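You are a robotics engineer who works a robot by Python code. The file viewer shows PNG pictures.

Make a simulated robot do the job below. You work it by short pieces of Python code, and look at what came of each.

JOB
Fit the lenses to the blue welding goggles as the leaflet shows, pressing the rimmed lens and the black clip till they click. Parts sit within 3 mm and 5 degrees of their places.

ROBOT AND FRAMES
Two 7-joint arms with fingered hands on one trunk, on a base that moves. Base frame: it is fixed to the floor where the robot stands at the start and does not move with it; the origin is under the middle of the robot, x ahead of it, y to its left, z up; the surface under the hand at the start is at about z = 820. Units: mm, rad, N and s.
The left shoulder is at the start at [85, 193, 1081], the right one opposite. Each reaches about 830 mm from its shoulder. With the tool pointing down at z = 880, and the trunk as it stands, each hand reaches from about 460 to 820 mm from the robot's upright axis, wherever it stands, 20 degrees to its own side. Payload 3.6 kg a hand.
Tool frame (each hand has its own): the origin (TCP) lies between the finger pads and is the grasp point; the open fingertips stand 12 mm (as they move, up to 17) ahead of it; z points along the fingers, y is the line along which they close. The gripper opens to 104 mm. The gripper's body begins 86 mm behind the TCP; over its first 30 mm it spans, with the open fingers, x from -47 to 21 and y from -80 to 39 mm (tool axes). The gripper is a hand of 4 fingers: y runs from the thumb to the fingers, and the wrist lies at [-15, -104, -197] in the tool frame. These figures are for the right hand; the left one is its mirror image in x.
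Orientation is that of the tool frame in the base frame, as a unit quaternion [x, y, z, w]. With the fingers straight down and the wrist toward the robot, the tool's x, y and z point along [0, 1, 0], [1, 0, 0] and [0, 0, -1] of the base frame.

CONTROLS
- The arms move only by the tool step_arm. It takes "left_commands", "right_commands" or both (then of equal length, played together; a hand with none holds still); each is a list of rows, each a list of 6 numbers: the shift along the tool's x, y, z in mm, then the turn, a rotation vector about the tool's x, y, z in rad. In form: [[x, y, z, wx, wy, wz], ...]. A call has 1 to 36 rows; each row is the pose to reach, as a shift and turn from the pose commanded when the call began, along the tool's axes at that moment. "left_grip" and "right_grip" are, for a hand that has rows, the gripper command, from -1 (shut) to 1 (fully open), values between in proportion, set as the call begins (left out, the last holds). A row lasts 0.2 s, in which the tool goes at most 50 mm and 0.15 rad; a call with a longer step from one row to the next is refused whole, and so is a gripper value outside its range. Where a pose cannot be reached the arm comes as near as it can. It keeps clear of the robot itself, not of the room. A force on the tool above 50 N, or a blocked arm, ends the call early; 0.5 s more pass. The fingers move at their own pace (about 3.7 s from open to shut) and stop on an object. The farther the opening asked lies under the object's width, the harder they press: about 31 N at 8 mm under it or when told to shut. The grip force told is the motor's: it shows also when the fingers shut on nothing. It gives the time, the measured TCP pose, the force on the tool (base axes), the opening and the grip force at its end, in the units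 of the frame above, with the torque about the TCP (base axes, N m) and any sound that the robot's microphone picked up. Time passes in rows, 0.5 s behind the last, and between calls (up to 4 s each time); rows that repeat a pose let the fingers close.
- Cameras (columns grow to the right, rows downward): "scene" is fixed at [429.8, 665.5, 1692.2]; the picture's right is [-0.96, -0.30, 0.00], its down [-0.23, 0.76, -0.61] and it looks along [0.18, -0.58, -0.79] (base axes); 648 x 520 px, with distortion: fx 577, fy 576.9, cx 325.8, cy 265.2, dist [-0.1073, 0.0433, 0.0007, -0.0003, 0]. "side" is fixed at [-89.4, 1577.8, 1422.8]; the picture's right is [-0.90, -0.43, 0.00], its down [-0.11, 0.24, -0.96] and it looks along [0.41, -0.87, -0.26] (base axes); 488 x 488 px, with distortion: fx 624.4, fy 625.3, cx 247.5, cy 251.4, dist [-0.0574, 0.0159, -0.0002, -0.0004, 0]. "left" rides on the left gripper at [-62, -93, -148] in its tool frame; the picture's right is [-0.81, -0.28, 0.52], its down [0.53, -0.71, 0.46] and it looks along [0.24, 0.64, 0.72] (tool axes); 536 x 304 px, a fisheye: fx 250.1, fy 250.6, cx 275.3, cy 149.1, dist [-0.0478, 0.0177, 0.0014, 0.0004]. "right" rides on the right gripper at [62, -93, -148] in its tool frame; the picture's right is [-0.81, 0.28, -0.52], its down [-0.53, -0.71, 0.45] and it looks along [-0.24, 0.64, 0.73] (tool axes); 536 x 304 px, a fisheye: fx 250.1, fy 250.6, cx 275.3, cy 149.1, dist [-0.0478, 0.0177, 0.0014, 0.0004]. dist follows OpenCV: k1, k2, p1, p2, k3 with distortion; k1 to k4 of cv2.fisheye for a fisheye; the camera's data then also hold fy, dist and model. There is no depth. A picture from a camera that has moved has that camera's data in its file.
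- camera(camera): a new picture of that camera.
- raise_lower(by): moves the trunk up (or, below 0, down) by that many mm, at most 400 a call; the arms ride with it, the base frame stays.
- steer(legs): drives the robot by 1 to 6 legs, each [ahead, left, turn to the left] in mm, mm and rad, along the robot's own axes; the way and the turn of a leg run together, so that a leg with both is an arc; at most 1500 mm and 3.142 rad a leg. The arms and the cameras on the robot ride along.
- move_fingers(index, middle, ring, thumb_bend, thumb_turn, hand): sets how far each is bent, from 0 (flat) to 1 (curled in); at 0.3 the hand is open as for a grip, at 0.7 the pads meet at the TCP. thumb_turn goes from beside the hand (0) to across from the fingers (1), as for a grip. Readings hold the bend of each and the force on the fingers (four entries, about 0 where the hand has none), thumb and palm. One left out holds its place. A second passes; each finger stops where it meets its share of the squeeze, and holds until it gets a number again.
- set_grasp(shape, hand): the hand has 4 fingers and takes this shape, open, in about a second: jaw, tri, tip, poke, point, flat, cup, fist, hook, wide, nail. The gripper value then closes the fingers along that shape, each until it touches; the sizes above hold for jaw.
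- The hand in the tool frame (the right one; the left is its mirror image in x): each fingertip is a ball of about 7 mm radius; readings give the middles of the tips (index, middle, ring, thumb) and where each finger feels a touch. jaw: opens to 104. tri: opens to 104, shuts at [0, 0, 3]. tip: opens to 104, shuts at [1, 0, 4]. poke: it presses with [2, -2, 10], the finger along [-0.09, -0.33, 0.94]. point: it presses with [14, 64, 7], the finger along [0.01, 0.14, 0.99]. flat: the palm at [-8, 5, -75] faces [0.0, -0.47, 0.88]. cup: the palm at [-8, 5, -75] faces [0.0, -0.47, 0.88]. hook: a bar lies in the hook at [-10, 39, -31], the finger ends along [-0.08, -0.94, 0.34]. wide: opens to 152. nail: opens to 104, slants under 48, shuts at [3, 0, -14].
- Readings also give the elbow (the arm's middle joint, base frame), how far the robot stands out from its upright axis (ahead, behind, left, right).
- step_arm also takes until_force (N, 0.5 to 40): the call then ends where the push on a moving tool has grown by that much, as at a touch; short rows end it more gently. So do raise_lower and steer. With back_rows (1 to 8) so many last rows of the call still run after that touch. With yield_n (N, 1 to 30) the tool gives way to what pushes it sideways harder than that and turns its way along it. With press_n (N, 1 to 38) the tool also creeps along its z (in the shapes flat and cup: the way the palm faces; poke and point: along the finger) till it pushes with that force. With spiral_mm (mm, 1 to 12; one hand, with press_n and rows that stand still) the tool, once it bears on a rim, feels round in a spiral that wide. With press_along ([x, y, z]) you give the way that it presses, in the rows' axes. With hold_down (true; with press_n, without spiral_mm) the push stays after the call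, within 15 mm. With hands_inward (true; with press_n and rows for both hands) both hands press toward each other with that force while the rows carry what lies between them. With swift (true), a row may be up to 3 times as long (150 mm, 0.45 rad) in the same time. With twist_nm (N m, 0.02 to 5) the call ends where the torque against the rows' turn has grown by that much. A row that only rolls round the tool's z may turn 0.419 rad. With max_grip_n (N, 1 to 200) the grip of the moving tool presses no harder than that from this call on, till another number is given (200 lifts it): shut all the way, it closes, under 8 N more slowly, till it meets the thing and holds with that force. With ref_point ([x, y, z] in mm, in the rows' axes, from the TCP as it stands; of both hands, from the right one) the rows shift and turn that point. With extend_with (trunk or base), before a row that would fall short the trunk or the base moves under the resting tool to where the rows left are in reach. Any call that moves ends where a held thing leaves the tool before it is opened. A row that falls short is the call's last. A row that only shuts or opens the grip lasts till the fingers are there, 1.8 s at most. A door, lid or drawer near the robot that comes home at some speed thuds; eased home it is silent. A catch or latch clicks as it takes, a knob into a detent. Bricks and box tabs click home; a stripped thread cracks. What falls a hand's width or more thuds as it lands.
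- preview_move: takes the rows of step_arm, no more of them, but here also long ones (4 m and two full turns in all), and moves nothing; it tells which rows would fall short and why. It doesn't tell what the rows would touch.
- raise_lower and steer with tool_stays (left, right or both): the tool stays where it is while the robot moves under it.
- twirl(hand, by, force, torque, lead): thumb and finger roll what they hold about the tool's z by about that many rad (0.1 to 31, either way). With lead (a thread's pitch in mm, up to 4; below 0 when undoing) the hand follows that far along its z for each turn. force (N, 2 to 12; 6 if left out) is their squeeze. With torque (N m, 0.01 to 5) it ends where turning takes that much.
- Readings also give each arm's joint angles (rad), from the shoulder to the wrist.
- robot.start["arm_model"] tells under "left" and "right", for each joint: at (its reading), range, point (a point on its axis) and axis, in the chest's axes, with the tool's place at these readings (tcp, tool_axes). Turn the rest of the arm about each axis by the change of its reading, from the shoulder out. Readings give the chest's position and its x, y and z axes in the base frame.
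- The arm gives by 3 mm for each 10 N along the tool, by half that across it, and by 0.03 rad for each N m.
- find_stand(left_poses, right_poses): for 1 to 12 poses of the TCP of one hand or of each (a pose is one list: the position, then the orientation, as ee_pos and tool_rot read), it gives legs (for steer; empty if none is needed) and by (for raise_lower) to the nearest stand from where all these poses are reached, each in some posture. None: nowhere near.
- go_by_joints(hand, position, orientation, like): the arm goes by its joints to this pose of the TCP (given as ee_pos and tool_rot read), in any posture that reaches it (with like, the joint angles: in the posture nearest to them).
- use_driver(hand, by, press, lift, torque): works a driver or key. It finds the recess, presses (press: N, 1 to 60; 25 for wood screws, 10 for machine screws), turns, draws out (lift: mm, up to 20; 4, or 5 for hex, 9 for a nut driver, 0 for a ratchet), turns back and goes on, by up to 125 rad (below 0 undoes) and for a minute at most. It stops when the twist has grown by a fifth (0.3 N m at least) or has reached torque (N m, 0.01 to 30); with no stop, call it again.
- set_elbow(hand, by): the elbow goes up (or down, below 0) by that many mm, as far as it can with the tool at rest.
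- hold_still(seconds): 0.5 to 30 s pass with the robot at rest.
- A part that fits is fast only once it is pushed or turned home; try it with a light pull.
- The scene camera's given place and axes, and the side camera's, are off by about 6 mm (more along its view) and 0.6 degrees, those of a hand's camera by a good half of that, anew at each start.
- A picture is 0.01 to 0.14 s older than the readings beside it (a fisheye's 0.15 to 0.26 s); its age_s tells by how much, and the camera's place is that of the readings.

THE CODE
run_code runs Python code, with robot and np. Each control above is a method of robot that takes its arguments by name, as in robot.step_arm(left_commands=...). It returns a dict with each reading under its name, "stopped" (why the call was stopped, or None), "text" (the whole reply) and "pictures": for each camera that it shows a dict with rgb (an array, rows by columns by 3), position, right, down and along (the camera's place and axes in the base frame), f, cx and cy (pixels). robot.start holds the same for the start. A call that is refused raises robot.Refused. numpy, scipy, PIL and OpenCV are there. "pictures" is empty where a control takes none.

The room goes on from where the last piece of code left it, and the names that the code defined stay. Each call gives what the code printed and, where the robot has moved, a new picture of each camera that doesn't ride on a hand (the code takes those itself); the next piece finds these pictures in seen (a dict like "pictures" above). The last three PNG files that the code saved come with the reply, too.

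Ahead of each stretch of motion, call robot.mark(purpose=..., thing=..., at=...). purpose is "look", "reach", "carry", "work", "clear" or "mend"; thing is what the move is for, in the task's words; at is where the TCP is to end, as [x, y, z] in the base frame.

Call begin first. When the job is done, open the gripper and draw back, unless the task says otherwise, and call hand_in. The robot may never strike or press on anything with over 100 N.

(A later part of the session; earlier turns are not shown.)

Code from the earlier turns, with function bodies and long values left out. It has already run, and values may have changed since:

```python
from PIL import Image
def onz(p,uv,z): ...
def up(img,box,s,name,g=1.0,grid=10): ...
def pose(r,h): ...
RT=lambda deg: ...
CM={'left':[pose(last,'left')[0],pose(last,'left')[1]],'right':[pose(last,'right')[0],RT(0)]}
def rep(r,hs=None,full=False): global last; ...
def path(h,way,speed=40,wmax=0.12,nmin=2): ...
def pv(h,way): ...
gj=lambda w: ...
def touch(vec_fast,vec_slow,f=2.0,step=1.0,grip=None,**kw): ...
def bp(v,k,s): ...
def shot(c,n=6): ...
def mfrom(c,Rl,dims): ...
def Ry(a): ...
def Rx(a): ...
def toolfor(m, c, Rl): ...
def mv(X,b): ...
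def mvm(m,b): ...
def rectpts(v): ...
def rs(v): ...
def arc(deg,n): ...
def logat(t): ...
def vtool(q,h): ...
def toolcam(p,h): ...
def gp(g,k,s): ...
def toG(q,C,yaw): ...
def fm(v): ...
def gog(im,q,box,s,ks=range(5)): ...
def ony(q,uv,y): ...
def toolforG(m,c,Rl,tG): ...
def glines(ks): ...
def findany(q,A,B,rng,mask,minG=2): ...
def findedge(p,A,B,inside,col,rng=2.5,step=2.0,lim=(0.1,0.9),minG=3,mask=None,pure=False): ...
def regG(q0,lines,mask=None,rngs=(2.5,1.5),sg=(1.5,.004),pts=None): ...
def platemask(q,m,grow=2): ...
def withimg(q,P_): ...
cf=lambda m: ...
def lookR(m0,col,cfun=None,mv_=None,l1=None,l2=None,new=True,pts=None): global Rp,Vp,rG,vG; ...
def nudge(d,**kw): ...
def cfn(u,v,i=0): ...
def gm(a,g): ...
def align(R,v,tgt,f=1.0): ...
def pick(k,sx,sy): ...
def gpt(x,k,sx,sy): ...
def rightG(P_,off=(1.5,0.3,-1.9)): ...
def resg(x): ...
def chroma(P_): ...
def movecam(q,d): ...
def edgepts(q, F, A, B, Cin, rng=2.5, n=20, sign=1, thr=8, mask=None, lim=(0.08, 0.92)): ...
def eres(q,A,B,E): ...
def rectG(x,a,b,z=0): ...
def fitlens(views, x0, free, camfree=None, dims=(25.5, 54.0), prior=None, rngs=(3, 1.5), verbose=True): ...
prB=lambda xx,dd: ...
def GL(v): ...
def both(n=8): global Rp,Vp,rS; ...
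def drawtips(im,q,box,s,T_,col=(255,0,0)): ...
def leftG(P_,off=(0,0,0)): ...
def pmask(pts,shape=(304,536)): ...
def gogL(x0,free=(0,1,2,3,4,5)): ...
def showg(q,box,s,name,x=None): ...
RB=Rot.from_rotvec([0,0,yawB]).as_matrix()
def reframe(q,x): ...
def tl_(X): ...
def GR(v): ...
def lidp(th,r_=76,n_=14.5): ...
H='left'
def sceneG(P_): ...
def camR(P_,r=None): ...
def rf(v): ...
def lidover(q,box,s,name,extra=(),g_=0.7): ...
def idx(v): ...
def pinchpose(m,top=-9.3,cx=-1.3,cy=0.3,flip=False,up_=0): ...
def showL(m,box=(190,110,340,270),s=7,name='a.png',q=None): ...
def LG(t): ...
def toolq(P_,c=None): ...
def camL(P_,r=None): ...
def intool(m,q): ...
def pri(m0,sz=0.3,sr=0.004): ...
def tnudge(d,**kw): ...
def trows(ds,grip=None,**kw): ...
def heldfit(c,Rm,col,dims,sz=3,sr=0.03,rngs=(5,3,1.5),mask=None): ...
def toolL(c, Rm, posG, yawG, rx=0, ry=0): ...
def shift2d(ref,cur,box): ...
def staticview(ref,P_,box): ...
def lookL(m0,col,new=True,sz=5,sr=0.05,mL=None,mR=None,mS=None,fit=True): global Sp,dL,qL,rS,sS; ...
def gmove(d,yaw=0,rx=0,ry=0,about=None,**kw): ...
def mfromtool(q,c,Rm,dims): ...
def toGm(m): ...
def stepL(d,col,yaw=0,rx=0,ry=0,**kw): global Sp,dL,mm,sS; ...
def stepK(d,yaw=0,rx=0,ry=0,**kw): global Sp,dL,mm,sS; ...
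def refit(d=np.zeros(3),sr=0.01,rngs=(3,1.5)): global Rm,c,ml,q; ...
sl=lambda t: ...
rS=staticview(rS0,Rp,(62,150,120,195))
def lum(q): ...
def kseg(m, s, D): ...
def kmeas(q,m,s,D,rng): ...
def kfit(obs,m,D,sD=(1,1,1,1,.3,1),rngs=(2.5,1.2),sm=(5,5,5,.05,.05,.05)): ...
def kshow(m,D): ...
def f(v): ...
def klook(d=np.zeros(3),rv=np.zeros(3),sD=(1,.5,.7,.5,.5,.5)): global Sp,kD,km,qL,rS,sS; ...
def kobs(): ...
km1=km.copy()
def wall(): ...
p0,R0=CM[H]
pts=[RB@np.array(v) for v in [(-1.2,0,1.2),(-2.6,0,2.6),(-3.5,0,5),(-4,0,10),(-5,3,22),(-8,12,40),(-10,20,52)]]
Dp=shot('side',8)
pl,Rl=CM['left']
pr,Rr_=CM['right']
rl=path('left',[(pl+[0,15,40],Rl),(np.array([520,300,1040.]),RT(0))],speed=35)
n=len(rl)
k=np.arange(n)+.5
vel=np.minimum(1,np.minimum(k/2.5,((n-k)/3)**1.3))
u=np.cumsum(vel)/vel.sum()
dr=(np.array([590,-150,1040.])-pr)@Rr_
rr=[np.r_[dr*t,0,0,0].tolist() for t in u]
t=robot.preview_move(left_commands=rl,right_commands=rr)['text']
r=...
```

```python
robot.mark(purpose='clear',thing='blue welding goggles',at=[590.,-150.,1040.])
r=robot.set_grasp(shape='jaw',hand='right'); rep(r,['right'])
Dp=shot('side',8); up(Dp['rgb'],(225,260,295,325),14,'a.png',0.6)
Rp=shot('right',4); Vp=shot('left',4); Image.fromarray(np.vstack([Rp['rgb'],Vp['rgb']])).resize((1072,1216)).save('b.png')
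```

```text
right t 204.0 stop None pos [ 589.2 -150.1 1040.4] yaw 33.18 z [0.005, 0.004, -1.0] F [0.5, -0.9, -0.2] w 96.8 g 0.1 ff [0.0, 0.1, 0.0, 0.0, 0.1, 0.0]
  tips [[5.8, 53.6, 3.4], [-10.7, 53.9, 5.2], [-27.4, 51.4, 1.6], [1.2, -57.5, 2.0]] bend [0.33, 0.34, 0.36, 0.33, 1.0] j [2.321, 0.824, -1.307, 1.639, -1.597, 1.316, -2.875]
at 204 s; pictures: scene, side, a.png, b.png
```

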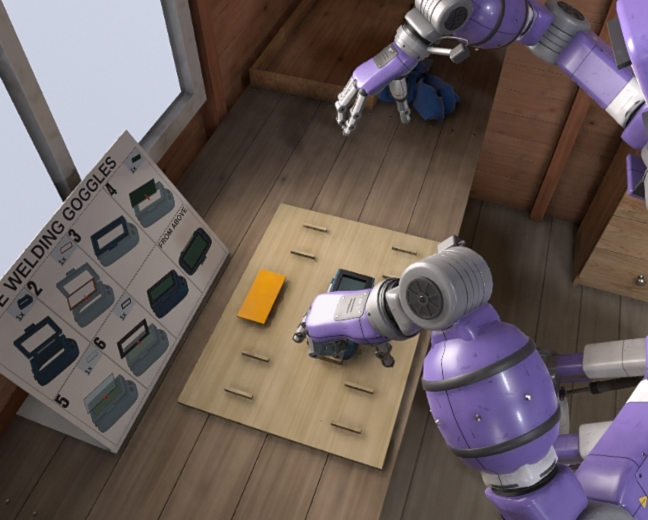

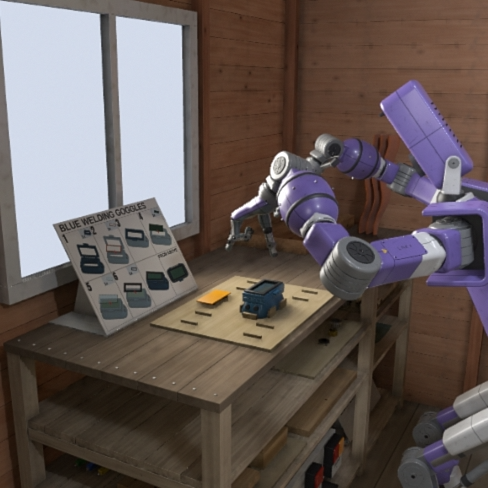

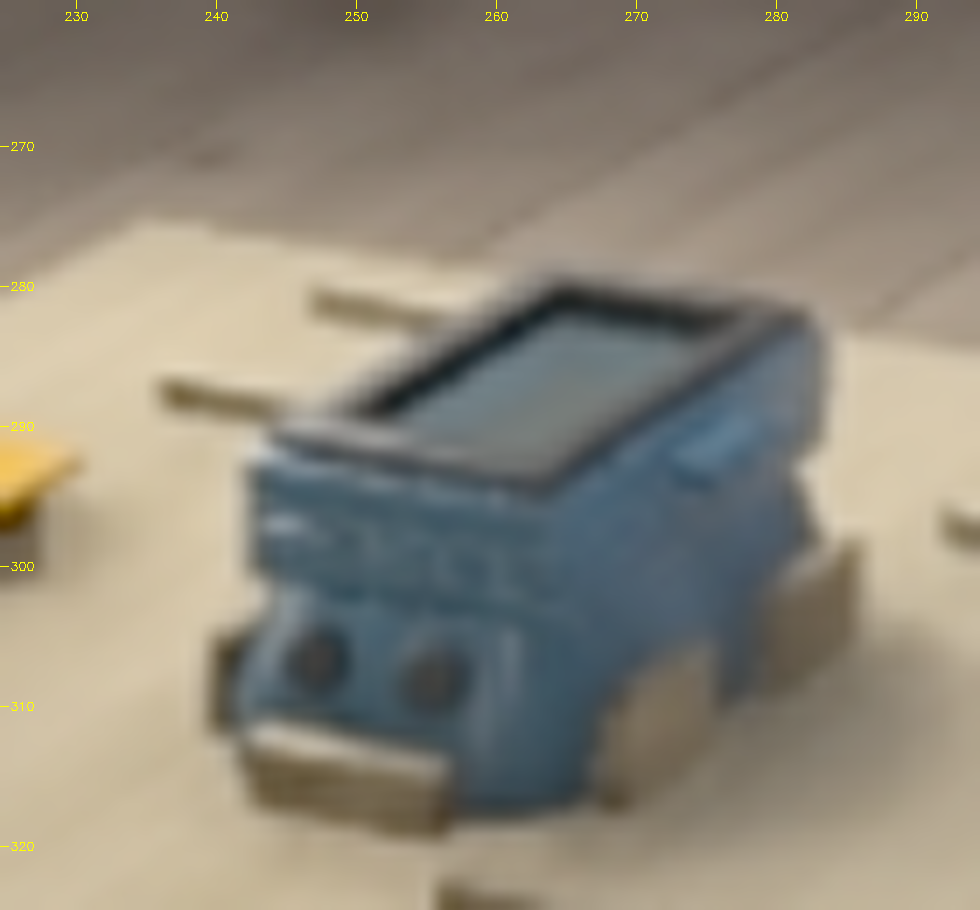

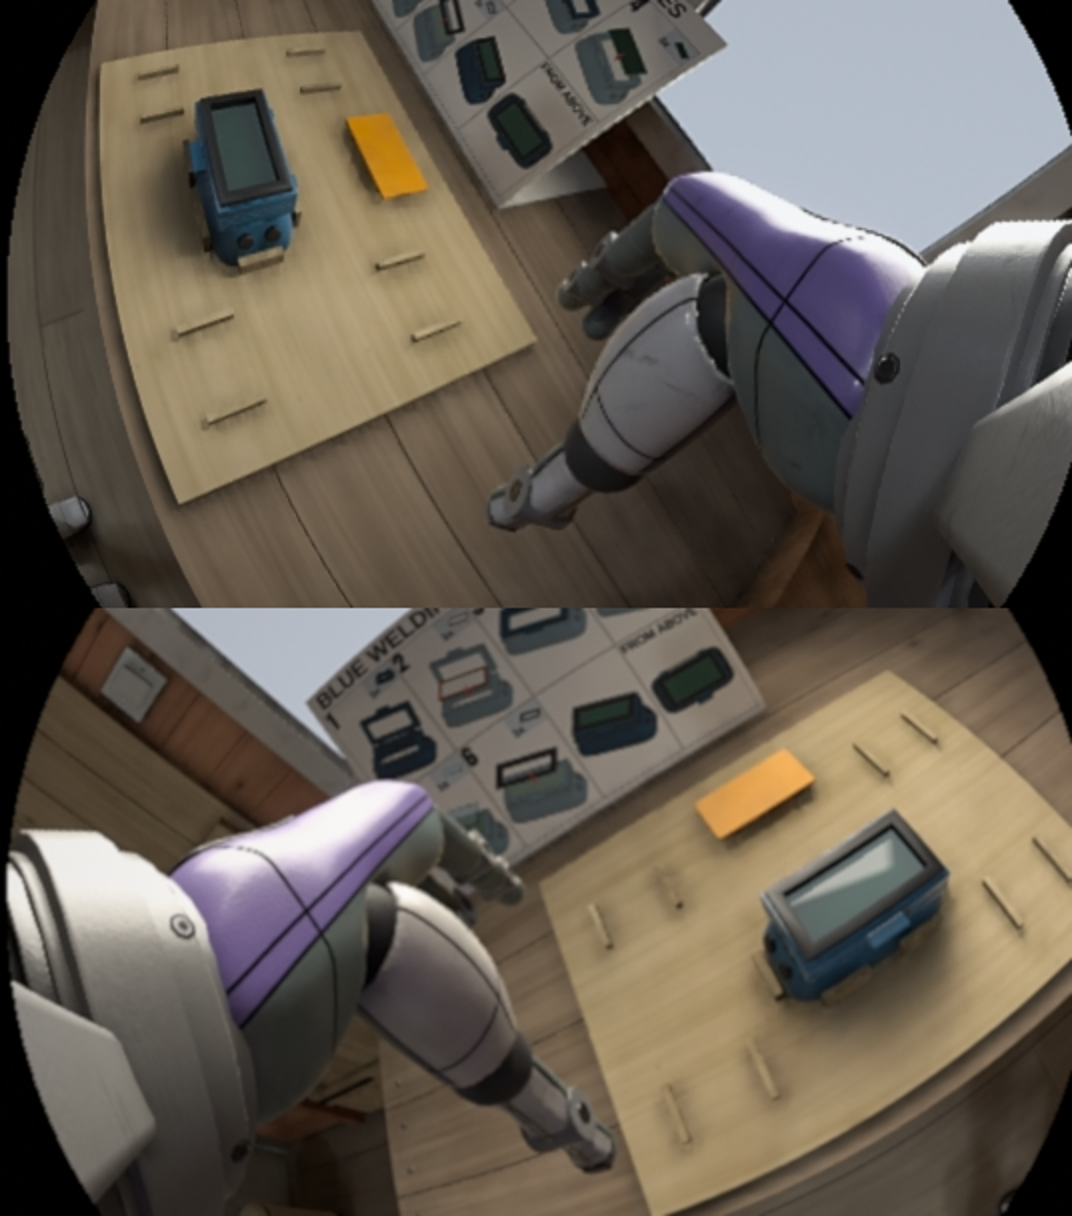

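Request:
hand_in()

```text
Handed in.
```

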